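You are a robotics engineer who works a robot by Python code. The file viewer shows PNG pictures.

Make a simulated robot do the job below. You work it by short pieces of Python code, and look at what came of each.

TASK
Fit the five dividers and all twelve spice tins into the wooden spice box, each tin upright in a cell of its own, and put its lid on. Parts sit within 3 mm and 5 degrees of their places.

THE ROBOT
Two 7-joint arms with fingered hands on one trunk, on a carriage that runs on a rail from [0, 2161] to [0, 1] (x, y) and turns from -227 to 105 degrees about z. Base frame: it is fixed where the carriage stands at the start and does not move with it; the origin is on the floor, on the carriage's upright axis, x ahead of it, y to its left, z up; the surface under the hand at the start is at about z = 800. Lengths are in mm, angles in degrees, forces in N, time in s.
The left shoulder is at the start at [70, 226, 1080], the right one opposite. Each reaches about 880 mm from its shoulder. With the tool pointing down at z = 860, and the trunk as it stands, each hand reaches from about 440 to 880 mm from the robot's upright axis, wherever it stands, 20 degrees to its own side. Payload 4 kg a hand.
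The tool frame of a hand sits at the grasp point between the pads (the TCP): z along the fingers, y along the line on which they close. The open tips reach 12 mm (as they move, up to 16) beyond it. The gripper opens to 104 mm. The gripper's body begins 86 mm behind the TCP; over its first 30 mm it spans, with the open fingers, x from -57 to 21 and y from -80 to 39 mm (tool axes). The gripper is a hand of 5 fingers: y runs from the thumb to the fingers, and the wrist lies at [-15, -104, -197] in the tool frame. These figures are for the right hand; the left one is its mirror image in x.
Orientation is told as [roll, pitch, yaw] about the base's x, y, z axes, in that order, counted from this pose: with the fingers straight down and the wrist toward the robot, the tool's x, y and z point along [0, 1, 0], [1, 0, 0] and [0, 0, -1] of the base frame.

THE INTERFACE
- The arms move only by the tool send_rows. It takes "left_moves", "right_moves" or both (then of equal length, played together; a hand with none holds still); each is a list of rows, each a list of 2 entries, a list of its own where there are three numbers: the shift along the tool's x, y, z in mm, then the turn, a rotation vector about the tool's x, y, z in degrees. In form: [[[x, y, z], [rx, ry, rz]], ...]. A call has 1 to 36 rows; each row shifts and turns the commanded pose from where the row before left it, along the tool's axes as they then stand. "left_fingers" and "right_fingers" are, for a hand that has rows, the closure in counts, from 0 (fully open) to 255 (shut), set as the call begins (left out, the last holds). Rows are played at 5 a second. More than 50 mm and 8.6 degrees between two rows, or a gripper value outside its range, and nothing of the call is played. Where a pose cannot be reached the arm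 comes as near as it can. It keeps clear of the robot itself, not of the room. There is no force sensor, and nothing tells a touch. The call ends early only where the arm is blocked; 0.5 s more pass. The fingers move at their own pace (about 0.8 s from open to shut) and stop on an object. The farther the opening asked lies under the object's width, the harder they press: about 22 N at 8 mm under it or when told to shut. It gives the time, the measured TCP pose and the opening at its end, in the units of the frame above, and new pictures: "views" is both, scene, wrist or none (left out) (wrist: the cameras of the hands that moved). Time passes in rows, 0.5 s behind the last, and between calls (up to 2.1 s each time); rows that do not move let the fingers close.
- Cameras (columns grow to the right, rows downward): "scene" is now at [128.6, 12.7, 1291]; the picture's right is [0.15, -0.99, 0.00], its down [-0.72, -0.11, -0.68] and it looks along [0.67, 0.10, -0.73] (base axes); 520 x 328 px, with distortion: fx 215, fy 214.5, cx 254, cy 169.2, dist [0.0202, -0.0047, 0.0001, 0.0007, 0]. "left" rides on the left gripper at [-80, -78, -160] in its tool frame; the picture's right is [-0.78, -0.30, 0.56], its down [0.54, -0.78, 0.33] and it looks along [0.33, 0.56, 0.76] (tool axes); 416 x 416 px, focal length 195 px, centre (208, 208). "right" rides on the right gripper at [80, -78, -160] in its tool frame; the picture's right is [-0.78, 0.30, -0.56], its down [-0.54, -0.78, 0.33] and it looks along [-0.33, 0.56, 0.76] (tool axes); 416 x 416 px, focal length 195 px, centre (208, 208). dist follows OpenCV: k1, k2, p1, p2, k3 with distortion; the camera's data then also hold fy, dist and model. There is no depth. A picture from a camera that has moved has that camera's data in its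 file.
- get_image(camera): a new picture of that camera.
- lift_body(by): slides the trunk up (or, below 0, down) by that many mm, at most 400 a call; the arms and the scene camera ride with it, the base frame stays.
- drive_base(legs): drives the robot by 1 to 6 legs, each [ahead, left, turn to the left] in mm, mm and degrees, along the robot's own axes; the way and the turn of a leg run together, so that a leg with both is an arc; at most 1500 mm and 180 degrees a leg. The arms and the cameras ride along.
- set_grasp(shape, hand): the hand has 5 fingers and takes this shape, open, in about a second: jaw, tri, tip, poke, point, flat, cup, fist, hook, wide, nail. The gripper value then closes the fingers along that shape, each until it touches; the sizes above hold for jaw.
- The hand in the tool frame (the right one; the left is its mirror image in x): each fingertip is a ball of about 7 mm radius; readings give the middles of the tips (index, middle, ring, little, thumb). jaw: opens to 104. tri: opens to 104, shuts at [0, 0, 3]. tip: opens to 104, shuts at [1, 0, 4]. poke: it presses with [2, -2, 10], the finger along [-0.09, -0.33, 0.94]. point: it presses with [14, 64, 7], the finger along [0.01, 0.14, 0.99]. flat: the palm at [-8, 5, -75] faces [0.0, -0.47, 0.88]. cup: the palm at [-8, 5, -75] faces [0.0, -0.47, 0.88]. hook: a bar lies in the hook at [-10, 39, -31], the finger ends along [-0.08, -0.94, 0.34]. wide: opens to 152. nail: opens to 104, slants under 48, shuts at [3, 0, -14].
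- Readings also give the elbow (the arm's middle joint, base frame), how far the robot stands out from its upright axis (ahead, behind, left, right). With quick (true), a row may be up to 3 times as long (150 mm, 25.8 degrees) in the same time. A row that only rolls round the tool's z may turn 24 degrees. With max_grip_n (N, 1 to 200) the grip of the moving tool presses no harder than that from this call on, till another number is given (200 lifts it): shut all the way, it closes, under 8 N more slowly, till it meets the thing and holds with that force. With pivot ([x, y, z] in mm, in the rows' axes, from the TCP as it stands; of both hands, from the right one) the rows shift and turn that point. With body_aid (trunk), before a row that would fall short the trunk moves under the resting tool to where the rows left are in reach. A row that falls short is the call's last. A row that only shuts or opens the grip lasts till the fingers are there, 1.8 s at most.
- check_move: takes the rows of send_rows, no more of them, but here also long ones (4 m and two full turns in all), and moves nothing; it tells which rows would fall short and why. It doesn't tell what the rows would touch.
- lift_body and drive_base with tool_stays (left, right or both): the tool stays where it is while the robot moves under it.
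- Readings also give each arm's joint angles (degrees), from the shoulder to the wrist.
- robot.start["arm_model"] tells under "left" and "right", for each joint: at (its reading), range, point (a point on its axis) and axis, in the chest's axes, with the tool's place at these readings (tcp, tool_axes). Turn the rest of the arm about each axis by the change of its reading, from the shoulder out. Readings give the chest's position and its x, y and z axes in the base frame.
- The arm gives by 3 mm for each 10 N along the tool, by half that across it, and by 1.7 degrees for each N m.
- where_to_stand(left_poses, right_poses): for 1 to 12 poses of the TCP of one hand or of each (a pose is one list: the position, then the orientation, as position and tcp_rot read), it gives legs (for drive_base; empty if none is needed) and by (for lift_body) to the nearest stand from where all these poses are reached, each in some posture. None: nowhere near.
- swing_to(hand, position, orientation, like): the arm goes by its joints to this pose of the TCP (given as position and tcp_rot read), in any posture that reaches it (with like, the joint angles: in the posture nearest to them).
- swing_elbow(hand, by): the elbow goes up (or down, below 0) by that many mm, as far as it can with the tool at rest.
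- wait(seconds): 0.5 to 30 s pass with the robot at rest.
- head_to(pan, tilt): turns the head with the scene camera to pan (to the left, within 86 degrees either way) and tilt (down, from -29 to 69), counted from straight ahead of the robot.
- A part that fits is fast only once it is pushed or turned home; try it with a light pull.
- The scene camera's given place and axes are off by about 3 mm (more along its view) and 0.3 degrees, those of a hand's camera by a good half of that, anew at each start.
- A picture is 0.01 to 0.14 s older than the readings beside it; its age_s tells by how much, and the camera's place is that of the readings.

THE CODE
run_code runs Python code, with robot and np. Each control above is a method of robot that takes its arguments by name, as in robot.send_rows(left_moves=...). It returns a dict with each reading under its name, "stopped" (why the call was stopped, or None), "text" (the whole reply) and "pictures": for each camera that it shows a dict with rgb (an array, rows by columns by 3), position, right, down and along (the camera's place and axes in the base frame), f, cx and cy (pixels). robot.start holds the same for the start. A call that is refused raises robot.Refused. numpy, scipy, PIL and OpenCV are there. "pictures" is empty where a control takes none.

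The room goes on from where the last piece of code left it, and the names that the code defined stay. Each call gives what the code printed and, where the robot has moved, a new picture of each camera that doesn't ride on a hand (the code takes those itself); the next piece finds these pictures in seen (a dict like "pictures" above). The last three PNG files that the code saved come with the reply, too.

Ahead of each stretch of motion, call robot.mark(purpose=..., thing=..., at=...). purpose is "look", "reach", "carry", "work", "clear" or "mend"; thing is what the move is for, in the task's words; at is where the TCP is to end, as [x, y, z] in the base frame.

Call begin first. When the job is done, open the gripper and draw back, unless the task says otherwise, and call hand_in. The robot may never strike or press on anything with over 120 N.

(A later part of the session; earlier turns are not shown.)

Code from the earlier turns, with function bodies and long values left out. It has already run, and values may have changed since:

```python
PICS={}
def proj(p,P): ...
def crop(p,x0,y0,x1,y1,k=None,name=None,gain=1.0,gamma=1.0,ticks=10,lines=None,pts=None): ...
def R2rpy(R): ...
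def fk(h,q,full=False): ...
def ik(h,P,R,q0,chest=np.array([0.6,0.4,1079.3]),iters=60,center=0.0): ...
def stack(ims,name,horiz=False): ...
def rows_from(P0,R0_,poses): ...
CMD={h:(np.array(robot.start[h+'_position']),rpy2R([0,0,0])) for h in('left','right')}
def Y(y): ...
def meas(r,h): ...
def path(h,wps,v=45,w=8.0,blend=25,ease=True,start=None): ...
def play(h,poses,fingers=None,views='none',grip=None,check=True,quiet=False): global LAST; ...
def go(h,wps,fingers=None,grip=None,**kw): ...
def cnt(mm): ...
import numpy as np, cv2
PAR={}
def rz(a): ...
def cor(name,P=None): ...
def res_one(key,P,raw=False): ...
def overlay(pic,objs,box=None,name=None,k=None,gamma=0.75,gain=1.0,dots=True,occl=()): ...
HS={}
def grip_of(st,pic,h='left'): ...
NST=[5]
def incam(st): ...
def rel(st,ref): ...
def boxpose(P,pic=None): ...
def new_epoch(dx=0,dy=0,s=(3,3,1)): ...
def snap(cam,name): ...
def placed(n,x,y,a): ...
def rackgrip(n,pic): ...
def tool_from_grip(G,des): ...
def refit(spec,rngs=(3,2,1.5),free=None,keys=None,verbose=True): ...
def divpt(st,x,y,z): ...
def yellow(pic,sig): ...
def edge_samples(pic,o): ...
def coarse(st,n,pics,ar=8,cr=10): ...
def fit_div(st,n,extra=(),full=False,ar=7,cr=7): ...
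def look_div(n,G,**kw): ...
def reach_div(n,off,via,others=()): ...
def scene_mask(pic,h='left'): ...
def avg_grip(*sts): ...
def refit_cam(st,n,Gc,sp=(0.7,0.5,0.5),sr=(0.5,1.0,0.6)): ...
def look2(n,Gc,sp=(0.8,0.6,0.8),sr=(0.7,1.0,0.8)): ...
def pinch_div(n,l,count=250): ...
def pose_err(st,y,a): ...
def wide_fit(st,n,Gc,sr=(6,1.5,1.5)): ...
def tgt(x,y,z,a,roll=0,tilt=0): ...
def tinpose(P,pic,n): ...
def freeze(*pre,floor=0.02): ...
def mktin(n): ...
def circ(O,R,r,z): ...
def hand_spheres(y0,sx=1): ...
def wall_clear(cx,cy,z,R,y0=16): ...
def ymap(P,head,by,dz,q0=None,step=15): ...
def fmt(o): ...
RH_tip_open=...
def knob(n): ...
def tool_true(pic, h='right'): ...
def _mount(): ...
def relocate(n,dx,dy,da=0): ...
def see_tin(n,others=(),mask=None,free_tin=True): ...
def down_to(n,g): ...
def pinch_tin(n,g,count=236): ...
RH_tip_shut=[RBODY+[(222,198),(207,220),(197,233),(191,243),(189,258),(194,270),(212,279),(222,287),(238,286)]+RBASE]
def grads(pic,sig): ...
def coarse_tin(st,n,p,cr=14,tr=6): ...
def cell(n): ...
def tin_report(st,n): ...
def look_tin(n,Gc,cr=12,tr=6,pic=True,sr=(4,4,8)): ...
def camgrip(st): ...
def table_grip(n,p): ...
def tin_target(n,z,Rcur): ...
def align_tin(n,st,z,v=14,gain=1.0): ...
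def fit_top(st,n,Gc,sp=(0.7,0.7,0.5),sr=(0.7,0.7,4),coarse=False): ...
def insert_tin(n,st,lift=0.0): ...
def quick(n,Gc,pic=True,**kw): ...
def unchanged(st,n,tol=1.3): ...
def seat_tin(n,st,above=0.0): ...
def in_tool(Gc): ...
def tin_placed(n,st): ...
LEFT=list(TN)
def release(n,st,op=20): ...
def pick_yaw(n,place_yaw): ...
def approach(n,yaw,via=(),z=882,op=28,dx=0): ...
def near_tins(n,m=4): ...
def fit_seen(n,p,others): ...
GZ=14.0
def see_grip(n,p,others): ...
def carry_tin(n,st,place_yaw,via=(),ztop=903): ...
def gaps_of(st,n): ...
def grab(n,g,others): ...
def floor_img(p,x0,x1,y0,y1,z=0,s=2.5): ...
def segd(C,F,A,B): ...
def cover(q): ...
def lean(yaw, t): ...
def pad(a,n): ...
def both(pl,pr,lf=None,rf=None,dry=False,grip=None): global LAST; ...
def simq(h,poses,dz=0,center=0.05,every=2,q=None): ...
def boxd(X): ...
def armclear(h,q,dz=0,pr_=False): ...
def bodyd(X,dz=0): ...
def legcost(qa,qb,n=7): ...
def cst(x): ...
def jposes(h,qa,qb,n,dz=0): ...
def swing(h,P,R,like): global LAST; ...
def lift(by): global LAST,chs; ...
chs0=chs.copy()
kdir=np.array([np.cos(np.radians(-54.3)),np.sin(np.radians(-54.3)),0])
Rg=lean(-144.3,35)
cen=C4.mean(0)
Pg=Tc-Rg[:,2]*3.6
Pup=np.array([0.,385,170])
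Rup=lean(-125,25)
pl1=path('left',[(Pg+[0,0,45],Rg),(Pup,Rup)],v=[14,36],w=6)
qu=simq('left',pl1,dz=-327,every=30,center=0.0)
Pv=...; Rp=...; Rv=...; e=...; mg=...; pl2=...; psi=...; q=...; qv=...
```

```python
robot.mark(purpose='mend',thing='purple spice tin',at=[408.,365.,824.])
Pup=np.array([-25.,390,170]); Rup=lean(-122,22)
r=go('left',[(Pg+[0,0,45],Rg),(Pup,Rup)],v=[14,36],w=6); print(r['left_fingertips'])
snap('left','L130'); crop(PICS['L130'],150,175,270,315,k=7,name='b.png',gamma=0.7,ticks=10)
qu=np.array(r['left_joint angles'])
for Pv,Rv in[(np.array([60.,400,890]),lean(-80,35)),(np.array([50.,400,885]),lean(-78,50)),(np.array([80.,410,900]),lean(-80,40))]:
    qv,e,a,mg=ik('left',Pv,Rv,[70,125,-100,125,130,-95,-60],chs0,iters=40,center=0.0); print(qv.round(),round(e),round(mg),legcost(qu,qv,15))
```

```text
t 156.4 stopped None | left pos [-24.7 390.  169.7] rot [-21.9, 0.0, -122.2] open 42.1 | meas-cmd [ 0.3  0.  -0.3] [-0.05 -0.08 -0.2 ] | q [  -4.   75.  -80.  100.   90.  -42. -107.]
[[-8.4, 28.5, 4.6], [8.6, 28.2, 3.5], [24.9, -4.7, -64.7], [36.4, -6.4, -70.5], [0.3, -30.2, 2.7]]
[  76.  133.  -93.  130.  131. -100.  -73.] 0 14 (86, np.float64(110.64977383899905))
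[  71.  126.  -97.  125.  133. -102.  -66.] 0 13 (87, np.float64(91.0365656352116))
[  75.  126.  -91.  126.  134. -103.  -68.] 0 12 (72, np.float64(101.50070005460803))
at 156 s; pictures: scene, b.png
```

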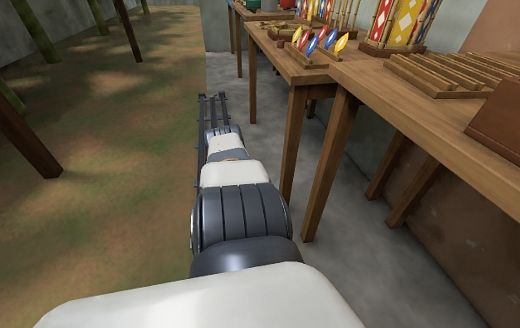

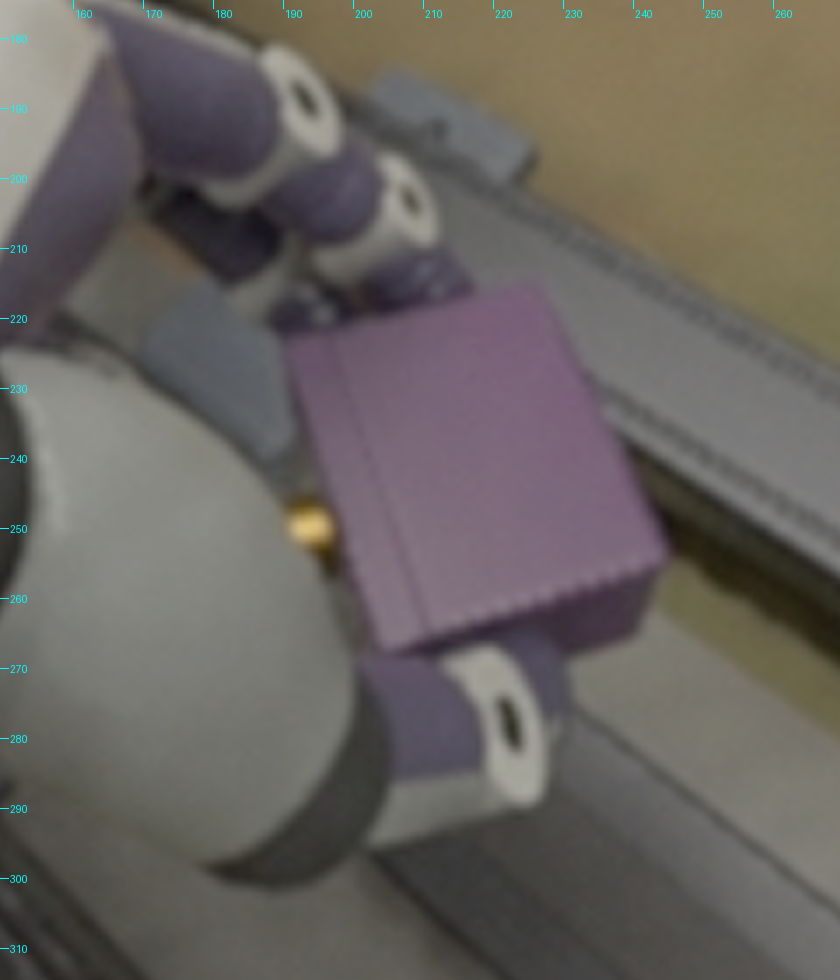

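```python
r=robot.lift_body(by=330); LAST=r; print(r['left_position'],r['right_position'],r['chest position'],r['trunk travel left (down, up)'])
for h in('left','right'): CMD[h]=(CMD[h][0]+[0,0,330],CMD[h][1])
Pv,Rv=np.array([50.,400,885]),lean(-78,50)
qv,e,a,mg=ik('left',Pv,Rv,[71,126,-97,125,133,-102,-66],chs0,iters=40)
r=swing('left',Pv,Rv,qv)
r=robot.head_to(pan=8.7,tilt=47); LAST=r
psi=-100; Rp=lean(psi,-55)
pl2=path('left',[(np.array([290.,385,905]),lean(psi+8,-15)),(np.array([400.,368,890]),Rp),(np.array([408.,365,852]),Rp)],v=[42,42,20],w=7.5)
q=np.array(r['left_joint angles'])
for i,(P,R) in enumerate(pl2):
    q,e,a,mg=ik('left',P,R,q,chs0,iters=8,center=0.0)
    if i%2==0 or i==len(pl2)-1: print(i,P.round(),q.round(),armclear('left',q)[:2],armclear('left',q)[3].round())
print(robot.check_move(left_moves=rows_from(*CMD['left'],pl2))['text'],r['left_opening'])
```

```text
[-24.1, 391.3, 498.8] [469.9, 98.0, 1328.6] [-0.7, 0.2, 1078.7] [-575.0, 365.0]
t 163.9 stopped None | left pos [ 51.2 399.9 884.5] rot [-49.9, -0.2, -78.1] open 40.1 | meas-cmd [ 1.2 -0.1 -0.5] [-0.17 -0.14 -0.1 ] | q [  67.  125.  -96.  125.  133. -101.  -68.]
[-96.4, 512.3, 1150.7]
0 [ 61. 399. 886.] [  68.  125.  -94.  126.  134. -100.  -68.] (213, 'palm') [ -98.  516. 1146.]
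2 [113. 396. 890.] [ 73. 123. -89. 127. 134. -96. -71.] (196, 'palm') [ -94.  521. 1129.]
4 [165. 393. 895.] [ 79. 121. -85. 128. 134. -91. -74.] (183, 'palm') [ -85.  528. 1113.]
6 [218. 390. 899.] [ 83. 119. -84. 128. 132. -85. -79.] (146, 'fing') [ -74.  534. 1100.]
8 [270. 386. 903.] [ 87. 116. -84. 128. 129. -77. -86.] (115, 'fing') [ -63.  540. 1089.]
10 [314. 381. 902.] [ 91. 116. -89. 128. 128. -67. -97.] (91, 'fing') [ -61.  541. 1079.]
12 [354. 375. 896.] [  95.  116.  -97.  128.  129.  -56. -112.] (65, 'fing') [ -60.  541. 1067.]
14 [392. 369. 890.] [ 100.  115. -108.  126.  134.  -46. -130.] (46, 'fing') [ -51.  544. 1052.]
16 [406. 366. 860.] [ 103.  112. -117.  123.  137.  -41. -140.] (33, 'fing') [ -36.  548. 1047.]
17 [408. 365. 852.] [ 103.  111. -119.  122.  138.  -40. -142.] (26, 'fing') [ -33.  550. 1047.]
every row is in reach
left fingertips at the last pose, as now bent (base frame): [[401.0, 338.0, 843.0], [412.0, 336.0, 857.0], [370.0, 376.0, 910.0], [373.0, 377.0, 923.0], [416.0, 394.0, 851.0]] 40.1
at 166 s; pictures: scene
```

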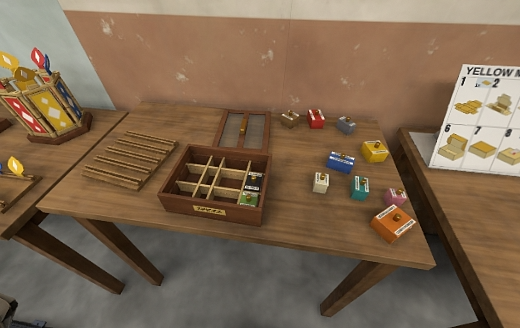

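```python
snap('left','L131'); print(LAST['left_fingertips'])
stack([crop(PICS[p],150,175,270,315,k=6,gamma=0.7,ticks=10) for p in('L130','L131')],'a.png',True)
```

```text
[[-8.4, 28.5, 4.6], [9.1, 27.9, 4.6], [24.1, -4.0, -64.7], [36.4, -6.4, -70.5], [0.5, -30.0, 3.2]]
at 166 s; pictures: a.png
```

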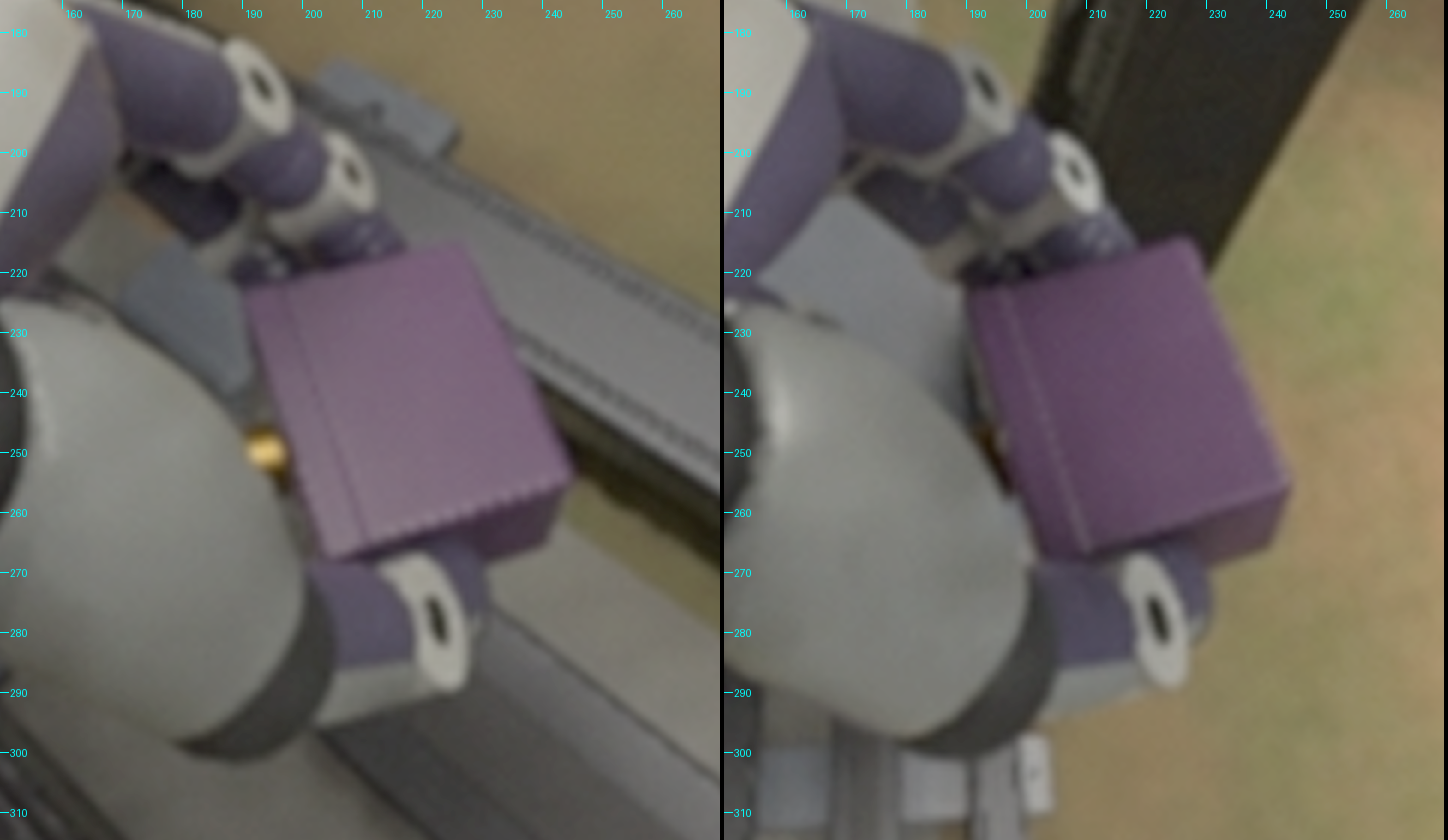

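```python
r=play('left',pl2); print(r['left_elbow'],r['left_fingertips'])
snap('left','L132'); snap('scene','S132')
# tin pose in the tool, from the grasp
Rt0=np.c_[np.cross(np.array([0,0,1.]),kdir)*-1,np.array([0,0,1.]),kdir]; 
if np.linalg.det(Rt0)<0: Rt0[:,0]*=-1
Ot0=np.r_[cen[:2],14.25]+kdir*19.65
Pm=np.array([-22.1,304.1,19.2]); GR,GO=Rg.T@Rt0,Rg.T@(Ot0-Pm)
P,R=meas(r,'left'); Rn,On=R@GR,P+R@GO; print(On.round(1),Rn.round(2))
def cube(R,O,A,B,H):
    c=lambda s,t,z:O+R@[s*A/2,t*B/2,-z*H]
    L=[[c(1,1,z),c(1,-1,z),c(-1,-1,z),c(-1,1,z),c(1,1,z)] for z in(0,1)]
    return L+[[c(s,t,0),c(s,t,1)] for s in(1,-1) for t in(1,-1)]
Ls=cube(Rn,On,46.5,28.5,39.3)
u,v=proj(cor('S132'),On).astype(int)
stack([crop(cor('L132'),150,175,270,315,k=6,gamma=0.7,lines=Ls),crop(cor('S132'),u-35,v-30,u+35,v+40,k=12,gamma=0.8,lines=Ls)],'a.png',True)
```

```text
t 169.8 stopped None | left pos [407.6 365.1 850.2] rot [54.8, -0.1, -100.0] open 40.0 | meas-cmd [-0.4  0.1 -1.8] [-0.06  0.21 -0.  ] | q [ 102.  111. -119.  122.  138.  -40. -142.]
[-30.8, 549.2, 1048.4] [[-8.4, 28.5, 4.6], [9.4, 26.5, 4.2], [24.1, -4.0, -64.7], [36.4, -6.4, -70.5], [-0.8, -30.2, 2.3]]
[412.5 364.2 865.5] [[ 0.17 -0.98  0.  ]
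 [ 0.98  0.17  0.  ]
 [-0.    0.    1.  ]]
at 170 s; pictures: scene, a.png
```

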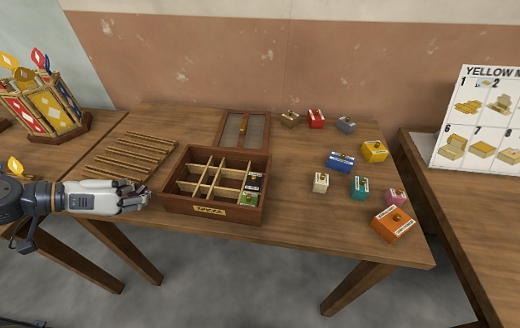

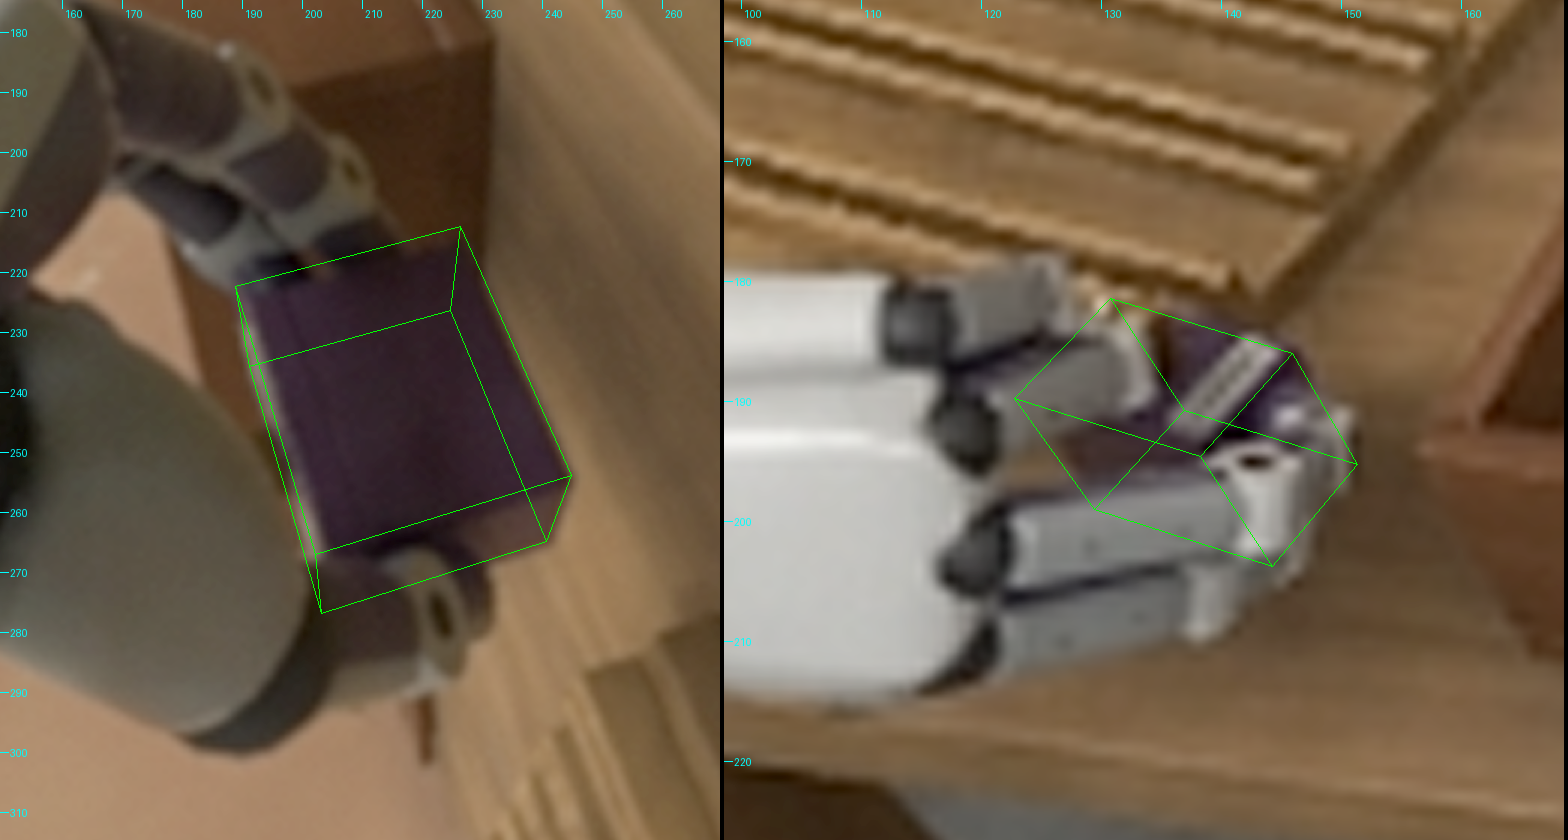

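```python
r=go('left',[(np.array([406.,374,832]),Rp),(np.array([406.,374,824.0]),Rp)],v=[12,5]); print(r['left_fingertips'])
snap('left','L133')
P,R=meas(r,'left'); Rn,On=R@GR,P+R@GO; print(On.round(1))
Ls=cube(Rn,On,46.5,28.5,39.3)
crop(cor('L133'),130,140,300,320,k=5,gamma=0.7,lines=Ls,name='a.png')
```

```text
t 171.4 stopped None | left pos [405.5 374.5 824.8] rot [54.9, 0.0, -100.0] open 40.1 | meas-cmd [-0.5  0.5  0.8] [ 0.02  0.1  -0.  ] | q [ 106.  111. -126.  119.  140.  -40. -148.]
[[-8.4, 28.5, 4.6], [9.3, 28.4, 3.6], [24.1, -4.0, -64.7], [36.4, -6.4, -70.5], [0.5, -30.2, 2.9]]
[410.4 373.5 840.1]
at 171 s; pictures: scene, a.png
```

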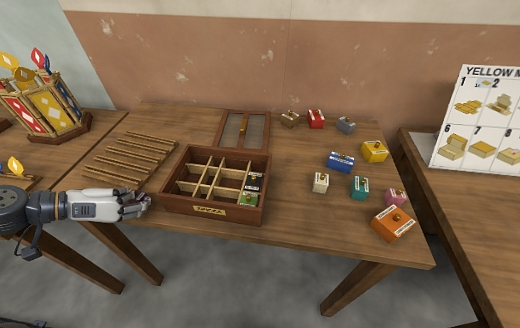

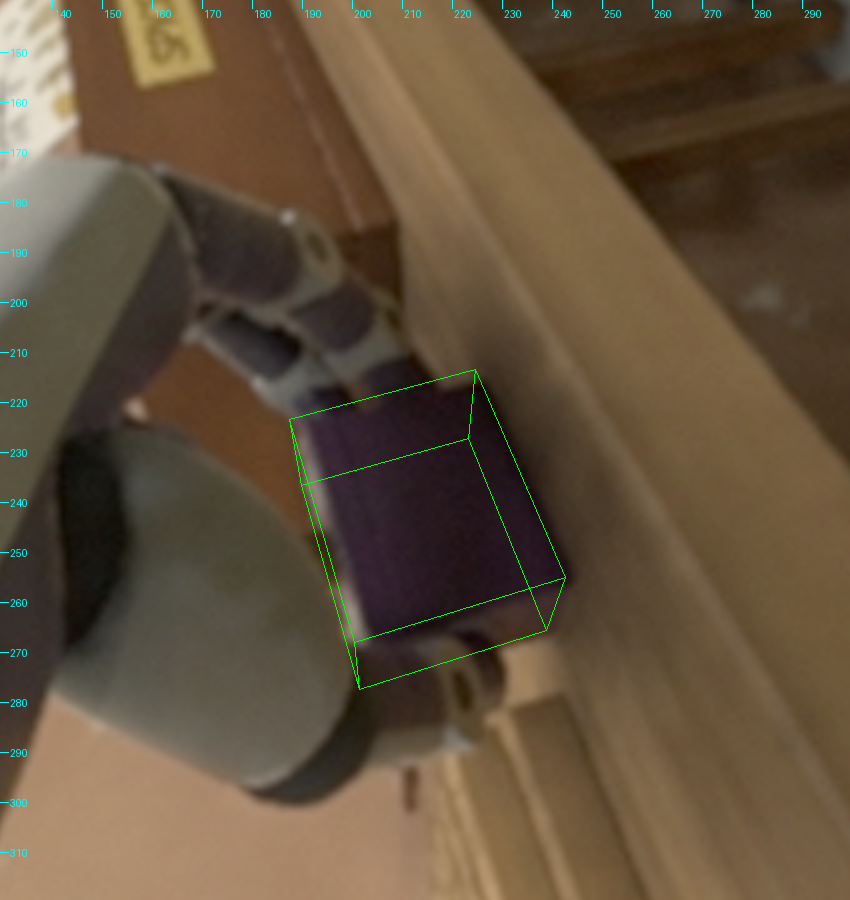

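```python
robot.mark(purpose='clear',thing='purple spice tin',at=[340.,400.,1000.])
Pc,Rc=CMD['left']
r=play('left',[(Pc,Rc)]*2,fingers=cnt(58)); print(r['left_fingertips'])
snap('left','L134'); crop(cor('L134'),130,140,300,320,k=5,gamma=0.7,lines=Ls,name='a.png')
def hand_spheres_tri(y0,yt=None):
    yt=yt or y0
    caps=[((9,y0,4),(10,y0+11,-5),7.5,8.5),((10,y0+11,-5),(11,y0+19,-28),8.5,9.5),((11,y0+19,-28),(12,28,-70),9.5,10),
          ((-9,y0,4),(-9,y0+13,-4),7.5,8.5),((-9,y0+13,-4),(-9,y0+24,-28),8.5,9.5),((-9,y0+24,-28),(-9,32,-72),9.5,10),
          ((0,-yt,3),(0,-yt-12.5,-20),8,9.5),((0,-yt-12.5,-20),(0,-40,-52),9.5,12)]
    C=[];r=[]
    for A,B,ra,rb in caps:
        for t in np.linspace(0,1,8): C.append(np.array(A)*(1-t)+np.array(B)*t); r.append(ra*(1-t)+rb*t)
    return np.array(C),np.array(r)
def wall_clear3(cx,cy,z,R,y0=15.5):
    C,r=hand_spheres_tri(y0); X=np.array([cx,cy,z])+C@R.T
    d=np.minimum(87.5-np.abs(X[:,0]),118.7-np.abs(X[:,1])); up=np.maximum(X[:,2]-874.5,0)
    return (np.where(d>0,np.hypot(d,up),np.where(up>0,up,d))-r).min()
ys=list(range(-180,180,15)); print(' '*8,' '.join('%4d'%y for y in ys))
for n in LEFT:
    print('%-8s'%n,' '.join('%4d'%round(wall_clear3(*cell(n),865.5,Y(y))) for y in ys))
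    print('%-8s'%' tip',' '.join('%4d'%round(wall_clear(*cell(n),865.5,Y(y),16)) for y in ys))
```

```text
t 172.9 stopped None | left pos [405.4 375.4 824.6] rot [54.9, 0.0, -100.0] open 57.4 | meas-cmd [-0.6  1.4  0.6] [ 0.02  0.1  -0.  ] | q [ 106.  111. -126.  119.  140.  -40. -148.]
[[-9.1, 36.1, 4.0], [9.5, 36.5, 3.7], [24.7, -6.1, -57.0], [36.5, -8.0, -61.6], [-0.5, -36.7, 3.1]]
         -180 -165 -150 -135 -120 -105  -90  -75  -60  -45  -30  -15    0   15   30   45   60   75   90  105  120  135  150  165
brown      -7   -9   -8   -6   -1    2    2    2    5    6    2    0   -1    0    2   -2   -4   -4   -6   -7   -6   -4   -6   -7
 tip       -5   -3    1    6    4    2    1    2    4    5    2   -1   -1   -1    2    1   -2   -4   -3   -1    3   -2   -5   -6
purple     -7   -9   -8   -6   -1    6   14   16   11    6    2    0   -1    0    2    6   11   16   12    5    0   -4   -6   -7
 tip       -5   -3    1    6   13   21   23   16   10    5    2   -1   -1   -1    2    5   10   16   17    9    3   -2   -5   -6
red        -7   -9   -8   -6   -1    6   14   16   11    6    2    0   -1    0    2    6   11   16   12    5    0   -4   -6   -7
 tip       -5   -3    1    6   13   21   23   16   10    5    2   -1   -1   -1    2    5   10   16   17    9    3   -2   -5   -6
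yellow     16   19   13    8    5    2    2    2    5    8   13   19   15    8    2   -2   -4   -4   -6   -7   -6   -3    2    9
 tip       25   19   13    8    4    2    1    2    4    8   13   19   20   12    6    1   -2   -4   -3   -1    3    9   16   24
grey       44   45   48   52   50   47   46   47   48   43   40   40   37   36   37   41   43   42   39   38   40   44   48   45
 tip       43   44   47   52   50   47   46   47   50   45   41   40   41   44   49   48   44   43   44   47   52   52   47   44
orange     44   45   48   52   52   51   48   47   48   43   40   40   37   36   37   41   47   55   55   56   58   52   48   45
 tip       43   44   47   52   53   51   52   55   51   45   41   40   41   44   49   55   59   56   54   56   58   52   47   44
teal       -6   -5   -3    0    5    2    2    0   -6  -10  -12  -13  -13  -15  -14  -11   -6   -4   -6   -7   -6   -3   -3   -5
 tip       -6   -6   -3    0    4    2    1    2   -3   -7  -10  -12  -11   -9   -5    0   -2   -4   -3   -1    3    0   -3   -6
pink       -6   -5   -3    0    5   10    6    0   -6  -10  -12  -13  -13  -15  -14  -11   -6    0    8   10    5    0   -3   -5
 tip       -6   -6   -3    0    5   10   11    4   -3   -7  -10  -12  -11   -9   -5    0    7   15   16   10    5    0   -3   -6
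blue       -6   -5   -3    0    5   10    6    0   -6  -10  -12  -13  -13  -15  -14  -11   -6    0    8   10    5    0   -3   -5
 tip       -6   -6   -3    0    5   10   11    4   -3   -7  -10  -12  -11   -9   -5    0    7   15   16   10    5    0   -3   -6
cream      -6   -5   -3   -7   -9  -10  -11  -12  -11  -10  -12  -13  -13  -15  -14  -11   -6   -3   -3   -3   -1    0   -3   -5
 tip       -6   -6   -3   -5   -8   -9   -9   -6   -3   -7  -10  -12  -11   -9   -5    0   -1   -3   -4   -3   -1    0   -3   -6
at 173 s; pictures: scene, a.png
```

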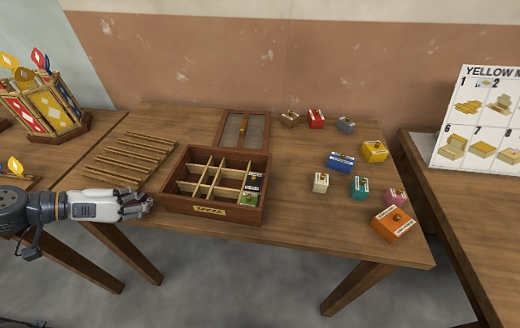

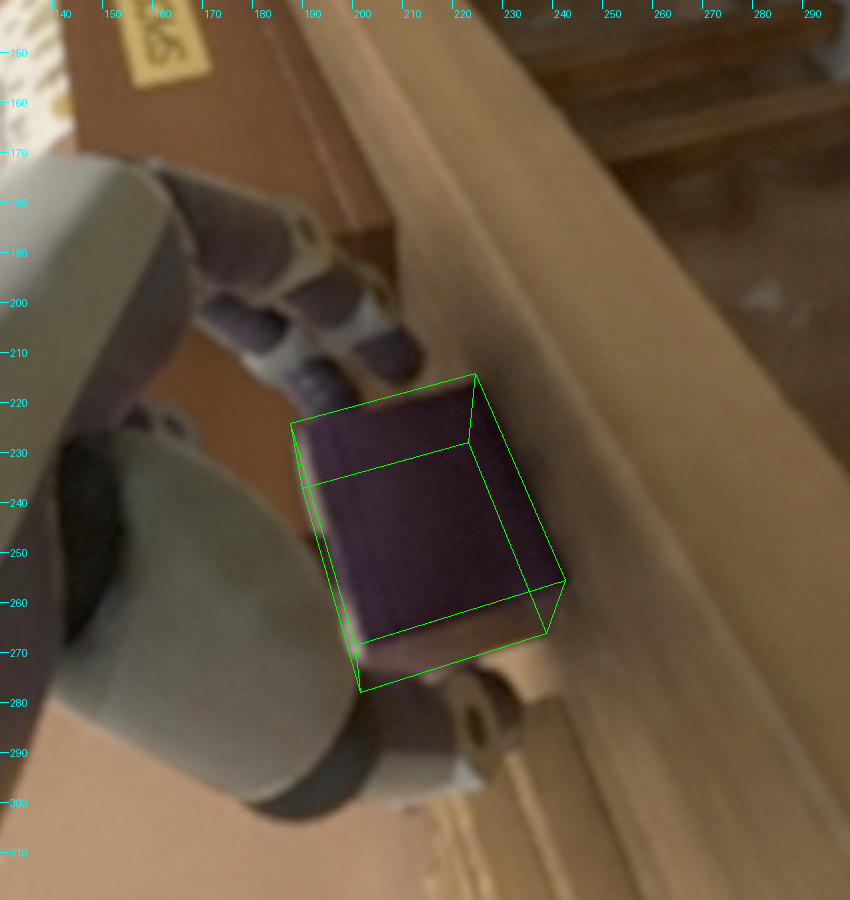

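```python
r=robot.set_grasp(shape='tri',hand='right'); LAST=r; print(r['right_fingertips'])
Pc,Rc=CMD['left']
pl=path('left',[(Pc-Rc[:,2]*45,Rc),(np.array([330.,450,950]),lean(-100,-40))],v=[14,30],w=6)
n='orange'; yaw=pick_yaw(n,-22); print(yaw); K=knob(n)
robot.mark(purpose='reach',thing='orange spice tin',at=[float(K[0]),float(K[1]),853.])
pr=path('right',[(np.array([470.,-150,1050]),Y(25)),(np.r_[K[:2],915],Y(yaw)),(np.r_[K[:2],882],Y(yaw))],v=[45,42,20],w=7.5)
qr=simq('right',pr,every=4)
r=both(pl,pr,rf=cnt(28))
if r:
    print(r['right_fingertips']); snap('right','Rtri0'); crop(PICS['Rtri0'],130,150,300,330,k=6,gamma=0.7,name='a.png'); print(RH_tip_open,RH_tip_shut)
```

```text
[[8.4, 58.6, 2.5], [-9.3, 52.8, 3.6], [-25.2, -7.1, -54.7], [-36.2, -7.8, -62.2], [0.5, -57.8, 1.4]]
20.03103864217067
0 [ 470.   88. 1312.] [ 134.    4.  -72.   62.  -78.   94. -147.] el [ 313. -229. 1319.] wr [ 392.   16. 1509.] 0.0
4 [ 470.  -28. 1184.] [ 124.   30.  -78.  100.  -81.   86. -135.] el [ 318. -379. 1254.] wr [ 387.  -93. 1381.] 0.0
8 [ 469. -145. 1056.] [ 114.   55.  -84.  122.  -90.   78. -134.] el [ 264. -489. 1168.] wr [ 381. -203. 1253.] 0.0
12 [ 444. -251.  935.] [ 100.   79.  -90.  134. -103.   66. -142.] el [ 155. -553. 1096.] wr [ 352. -302. 1132.] 0.0
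15 [ 439. -269.  882.] [  91.   83.  -92.  135. -112.   59. -142.] el [ 133. -558. 1081.] wr [ 346. -319. 1079.] 0.0
t 177.4 stopped None | left pos [329.8 451.3 951.4] rot [40.2, 0.2, -100.1] open 57.4 | meas-cmd [-0.2  1.3  1.4] [ 0.16 -0.23 -0.1 ] | q [  96.  120.  -88.  116.  138.  -75. -121.]
[-81.3, 530.9, 1068.6]
t 177.4 stopped None | right pos [ 437.6 -272.3  886.6] rot [0.0, 0.0, 20.0] open 26.4 | meas-cmd [-1.8 -3.4  4.6] [ 0.    0.   -0.03] | q [  87.   83.  -86.  135. -111.   60. -143.]
[129.5, -557.3, 1079.3]
[[9.2, 21.6, 4.0], [-8.9, 20.8, 4.3], [-25.2, -7.1, -54.7], [-36.4, -7.9, -61.2], [-0.5, -22.3, 3.2]]
[[(416, 250), (390, 250), (313, 196), (275, 170), (255, 173), (222, 193), (202, 224), (206, 233), (214, 231), (226, 220), (221, 238), (226, 243), (218, 255), (215, 263), (193, 258), (186, 266), (190, 282), (212, 288), (226, 296), (240, 291), (274, 277), (290, 315), (322, 350), (326, 390), (352, 416), (416, 416)]] [[(416, 250), (390, 250), (313, 196), (275, 170), (255, 173), (222, 198), (207, 220), (197, 233), (191, 243), (189, 258), (194, 270), (212, 279), (222, 287), (238, 286), (274, 277), (290, 315), (322, 350), (326, 390), (352, 416), (416, 416)]]
at 177 s; pictures: scene, a.png
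```

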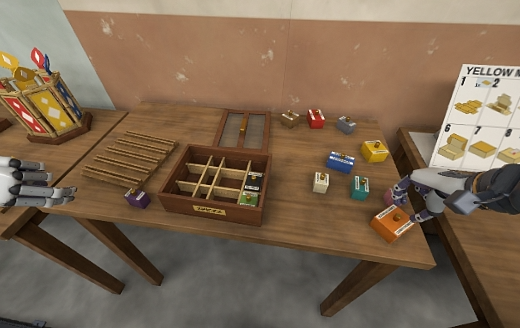

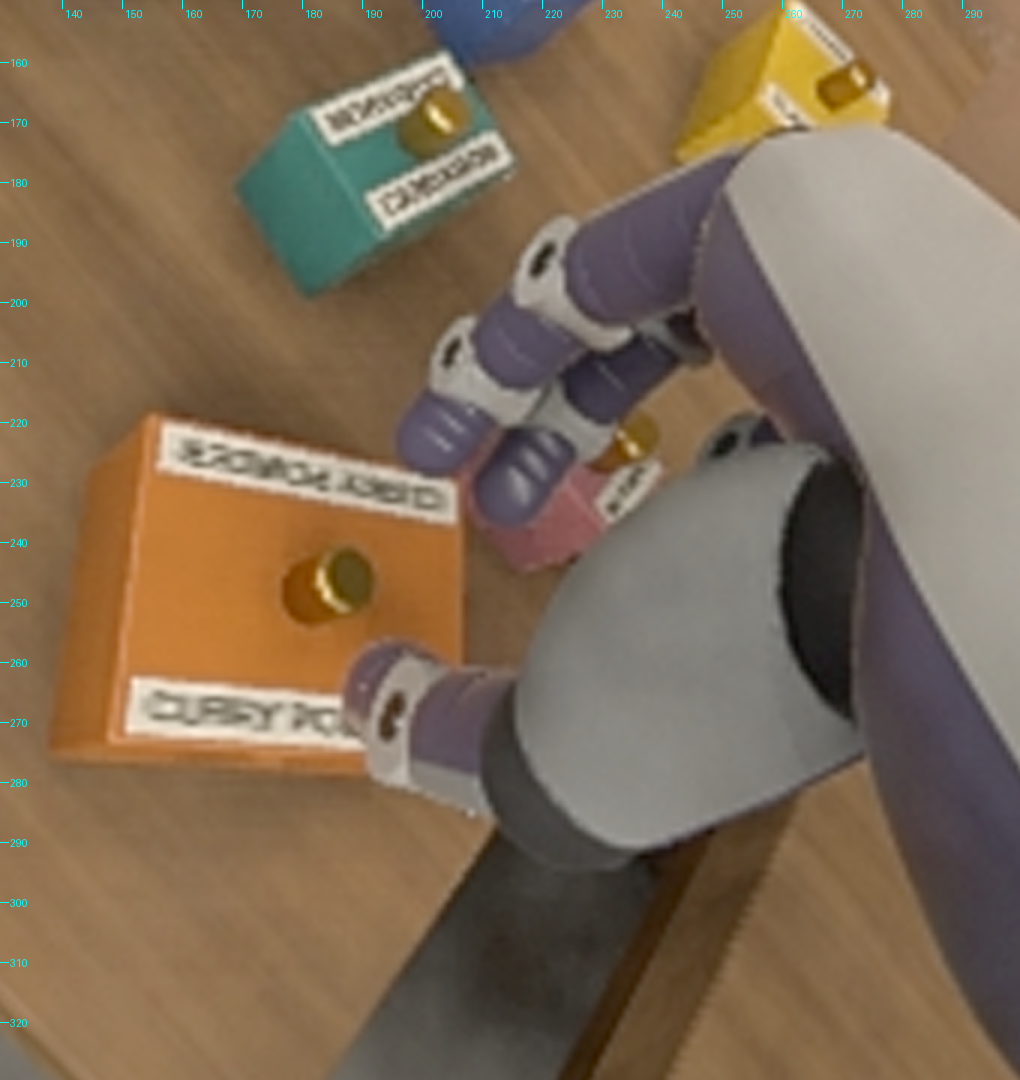

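```python
RH_tip_open0,RH_tip_shut0=RH_tip_open,RH_tip_shut
RH_tri_open=[[(416,250),(390,250),(313,196),(275,170),(255,172),(220,186),(201,205),(194,221),(199,229),(207,230),(208,235),(215,239),(224,234),(226,243),(218,255),(215,261),(193,255),(186,264),(190,280),(212,288),(226,296),(240,291),(274,277),(290,315),(322,350),(326,390),(352,416),(416,416)]]
RH_tri_shut=[[(416,250),(390,250),(313,196),(275,170),(255,172),(220,190),(200,212),(192,229),(194,238),(191,246),(188,258),(194,270),(212,279),(222,287),(238,286),(274,277),(290,315),(322,350),(326,390),(352,416),(416,416)]]
RH_tip_open,RH_tip_shut=RH_tri_open,RH_tri_shut
PC=np.array([0.2,0.3])   # where the knob should sit in the tool for the three-finger grip
def down_to(n,g,others):
    Pc,Rc=CMD['right']; d=Rc@np.array([g[0]-PC[0],g[1]-PC[1],0]); dz=Rc[:,2]*(g[2]-GZ-0.6)
    r=go('right',[(Pc+d+dz*0.45,Rc),(Pc+d+dz,Rc)],v=[16,10])
    p,g=see_tin(n,others)
    rr=res_one((p,n),PAR,True)
    ok=not(abs(g[0]-PC[0])>3 or abs(g[1]-PC[1])>3.5 or len(rr)<12 or np.median(np.abs(rr))>0.45)
    overlay(p,[n],box=(120,170,290,320),k=5,name='b.png'); print('there',ok,len(rr))
    return p,g,ok
def close_on(n,p,g,others,grip=12):
    Pc,Rc=CMD['right']; d=Rc@np.array([g[0]-PC[0],0.6*(g[1]-PC[1]),np.clip(g[2]-GZ,-2,2.5)])
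    if np.linalg.norm(d)<0.9: d=d*0
    r=play('right',[(Pc+d,Rc)]*2,fingers=255,grip=grip); print(r['right_fingertips'])
    return see_grip(n,p,others)
n='orange'; OT=['teal','pink','yellow']
p,g=see_tin(n,OT)
print(PICS[p]['position'],PICS['Rtri0']['position'])
overlay(p,[n]+OT,box=(120,140,300,320),k=5,name='a.png')
if abs(g[0])<7 and abs(g[1])<7 and 36<g[2]<52: p,g,ok=down_to(n,g,OT)
```

```text
R122 knob base in tool [ 2.38  2.87 47.09]
orange_ x 438.93(0.21)  y -268.55(0.18)  a 40.81(0.24)  A 58.30(0.20)  B 70.70(0.27)
pic_R122_ x 0.51(0.29)  y -0.97(0.30)  z 0.56(0.32)  a -0.05(0.07)  b -0.10(0.05)  c -0.15(0.05)
R122 orange lo+1:-0.12/8 li+1:0.27/11 le+1+1:-0.85/1 ty+1:-0.61/7 by+1:-0.03/11 v+1+1:0.21/2 lo-1:0.31/8 li-1:-0.52/7 le-1+1:0.35/1 ty-1:-0.01/4 bx-1:-0.41/6
[ 336.  -222.1 1045.7] [ 336.  -222.1 1045.7]
t 178.6 stopped None | right pos [ 441.3 -267.9  852.9] rot [0.0, 0.1, 20.0] open 26.4 | meas-cmd [ 0.3 -1.9  3.4] [-0.03  0.09 -0.03] | q [  83.   82.  -89.  134. -118.   56. -140.]
R123 knob base in tool [-1.11 -2.29 13.92]
orange_ x 439.11(0.26)  y -268.80(0.19)  a 40.40(0.40)  A 58.30(0.20)  B 70.70(0.27)
pic_R123_ x -0.51(0.29)  y -0.44(0.28)  z 0.16(0.32)  a -0.01(0.07)  b -0.00(0.05)  c -0.14(0.05)
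R123 orange lo+1:-0.04/5 li+1:0.60/6 le+1+1:-0.57/1 ty+1:-0.83/8 by+1:0.04/12 v+1+1:0.16/3 lo-1:0.68/5 li-1:-0.53/4 le-1+1:0.61/1 bx-1:-0.25/3
there True 48
at 179 s; pictures: scene, a.png, b.png
```

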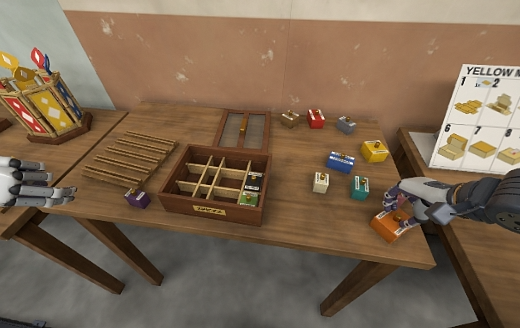

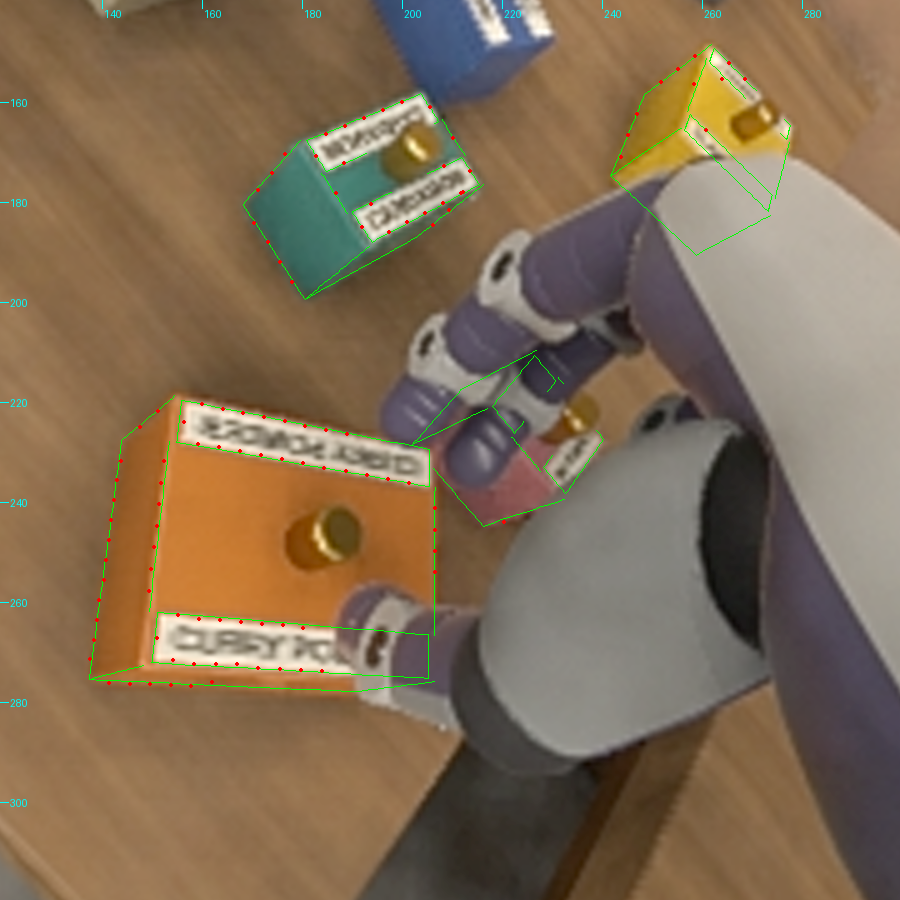

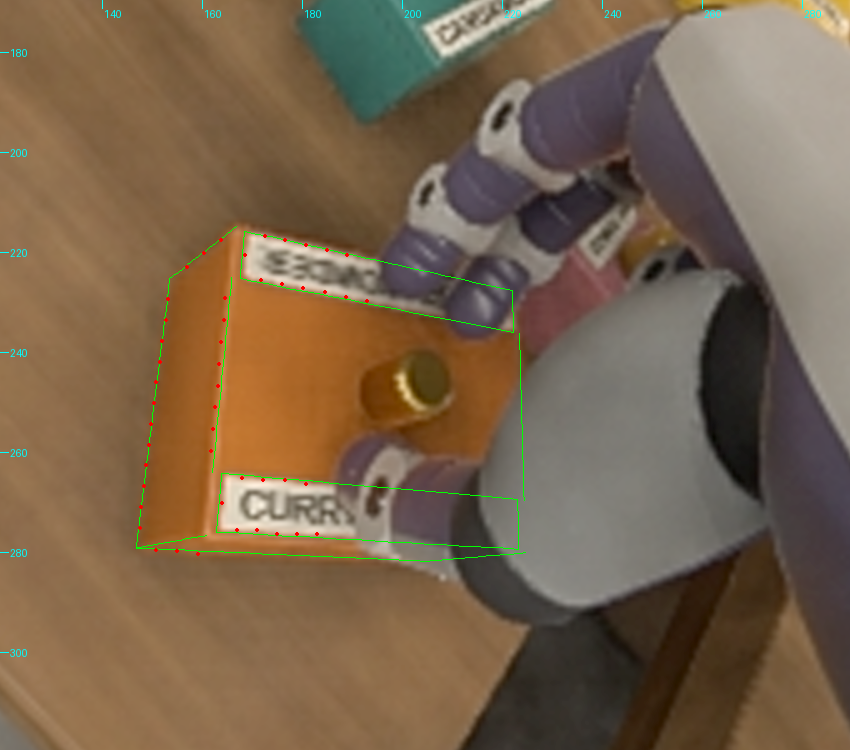

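```python
NST[0]=140
st=close_on(n,p,g,OT,grip=14)
```

```text
t 179.5 stopped None | right pos [ 440.2 -270.8  852.8] rot [0.0, 0.0, 20.0] open 4.9 | meas-cmd [ 0.2 -3.   3.2] [ 0.    0.   -0.03] | q [  82.   82.  -89.  134. -118.   56. -140.]
[[9.7, 8.4, 5.8], [-8.8, 8.4, 4.7], [-25.2, -7.1, -54.7], [-36.4, -7.9, -61.2], [-0.8, -13.7, 2.4]]
h141_ x 1.61(0.13)  y -0.20(0.15)  z -0.24(0.25)  a -0.96(0.35)  b 0.78(0.28)  c -0.69(0.28)
in tool [array([ 0.7,  0.1, 12.4]), array([1.5, 0.4])]
at 180 s; pictures: scene, a.png
```

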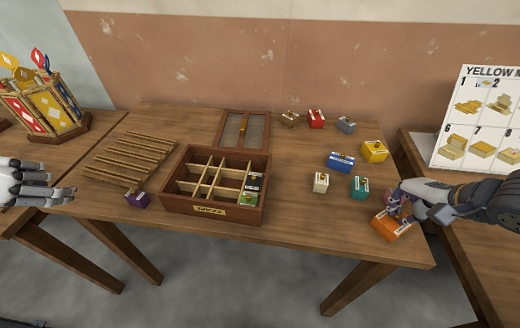

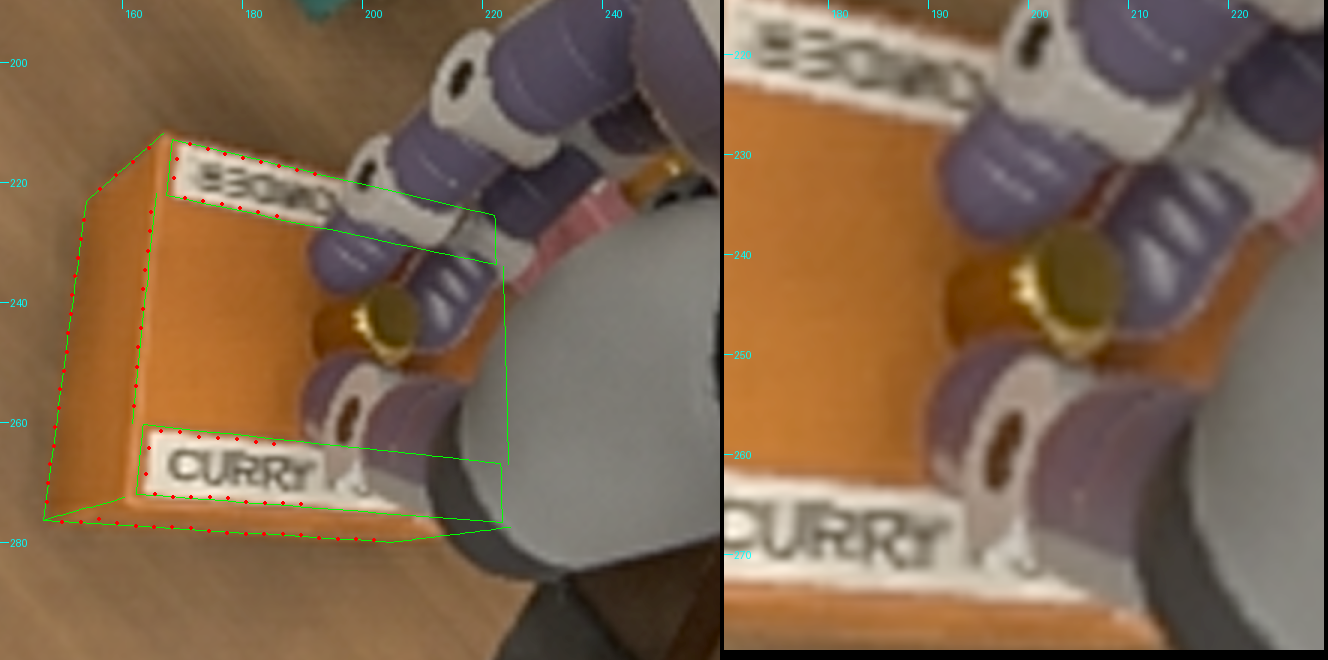

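```python
def carry_tin(n,st,place_yaw,via=(),ztop=921,zc=950,dry=False):
    R,O=HS[st](PAR); Pc,Rc=CMD['right']; y0=R2rpy(Rc)[2]
    Rt,Ot=tin_target(n,ztop,rz(place_yaw-y0)@R)
    a=np.degrees(np.arctan2(*(Rt@R.T)[1::-1,0])); dy=place_yaw-y0; a=(a-dy+180)%360-180+dy
    Pt,Rtt=tool_true('R'+st); D=rz(a); Pd=Ot+D@(Pt-O); Rd=D@Rc; print('place pose',Pd.round(1),R2rpy(Rd).round(1))
    robot.mark(purpose='carry',thing=n+' spice tin',at=[float(Pd[0]),float(Pd[1]),864.])
    P1=np.r_[Pc[:2],918]; P2=np.r_[Pd[:2],max(zc-4,Pd[2]+8)]
    mids=[(np.r_[(P1+(P2-P1)*f)[:2],zc],rz(a*fa)@Rc) for f,fa in((0.25,0.3),(0.6,0.7))] if not via else [(np.array(w[:3],float),Y(w[3])) for w in via]
    u=P2-mids[-1][0]; u[2]=0; L=np.linalg.norm(u); u/=L
    wps=[(np.r_[Pc[:2],Pc[2]+18],Rc),(P1,Rc)]+mids+[(np.r_[(P2-u*min(30,L/2))[:2],zc],Rd),(P2,Rd),(Pd,Rd)]
    v=[12,30]+[40]*len(mids)+[40,20,14]
    if dry: return path('right',wps,v=v,w=7.8)
    return go('right',wps,v=v,w=7.8)
Gc=camgrip(st); r=carry_tin(n,st,-22,ztop=903); print(r['right_fingertips'])
st,res=look_tin(n,Gc); Gref=camgrip(st)
```

```text
place pose [493.3 140.3 916.6] [  0.    0.  -21.2]
t 183.5 stopped None | right pos [493.1 141.  919.4] rot [-0.1, 0.2, -21.0] open 0.4 | meas-cmd [-0.2  0.7  2.8] [-0.02  0.22  0.21] | q [ 102.   -8.  -95.   88. -111.  100.  -65.]
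[[9.8, 7.7, 3.9], [-9.7, 5.5, 4.6], [-24.6, -3.8, -65.5], [-37.6, -7.1, -69.8], [-0.4, -10.5, 3.0]]
coarse [103.3   3.    3.   -2.    1.5  -1.5]
h142_ x 0.98(0.10)  y -0.66(0.15)  z 0.25(0.34)  a 4.09(0.27)  b 3.32(0.20)  c -2.98(0.19)
pic_R142_ x 0.59(0.26)  y 0.41(0.21)  z 0.27(0.11)  a 0.14(0.05)  b 0.17(0.06)  c 0.01(0.02)
R142 orange lo+1:-0.04/7 li+1:0.16/6 le+1+1:-0.93/1 ty+1:-0.85/11 by+1:-0.04/16 v+1+1:0.13/5 lo-1:0.01/8 li-1:-1.09/6 le-1+1:0.16/2 bx-1:-0.07/18 v-1-1:-0.12/1
142 orange top off [1.500e+00 3.000e-01 9.066e+02] bottom off [ -1.4   2.6 867.5] up [ 4.3 -3.3] yaw -2.6 gaps near/far/right/left [-1.2  1.6  3.3 -1.8]
at 184 s; pictures: scene, t1.png
```

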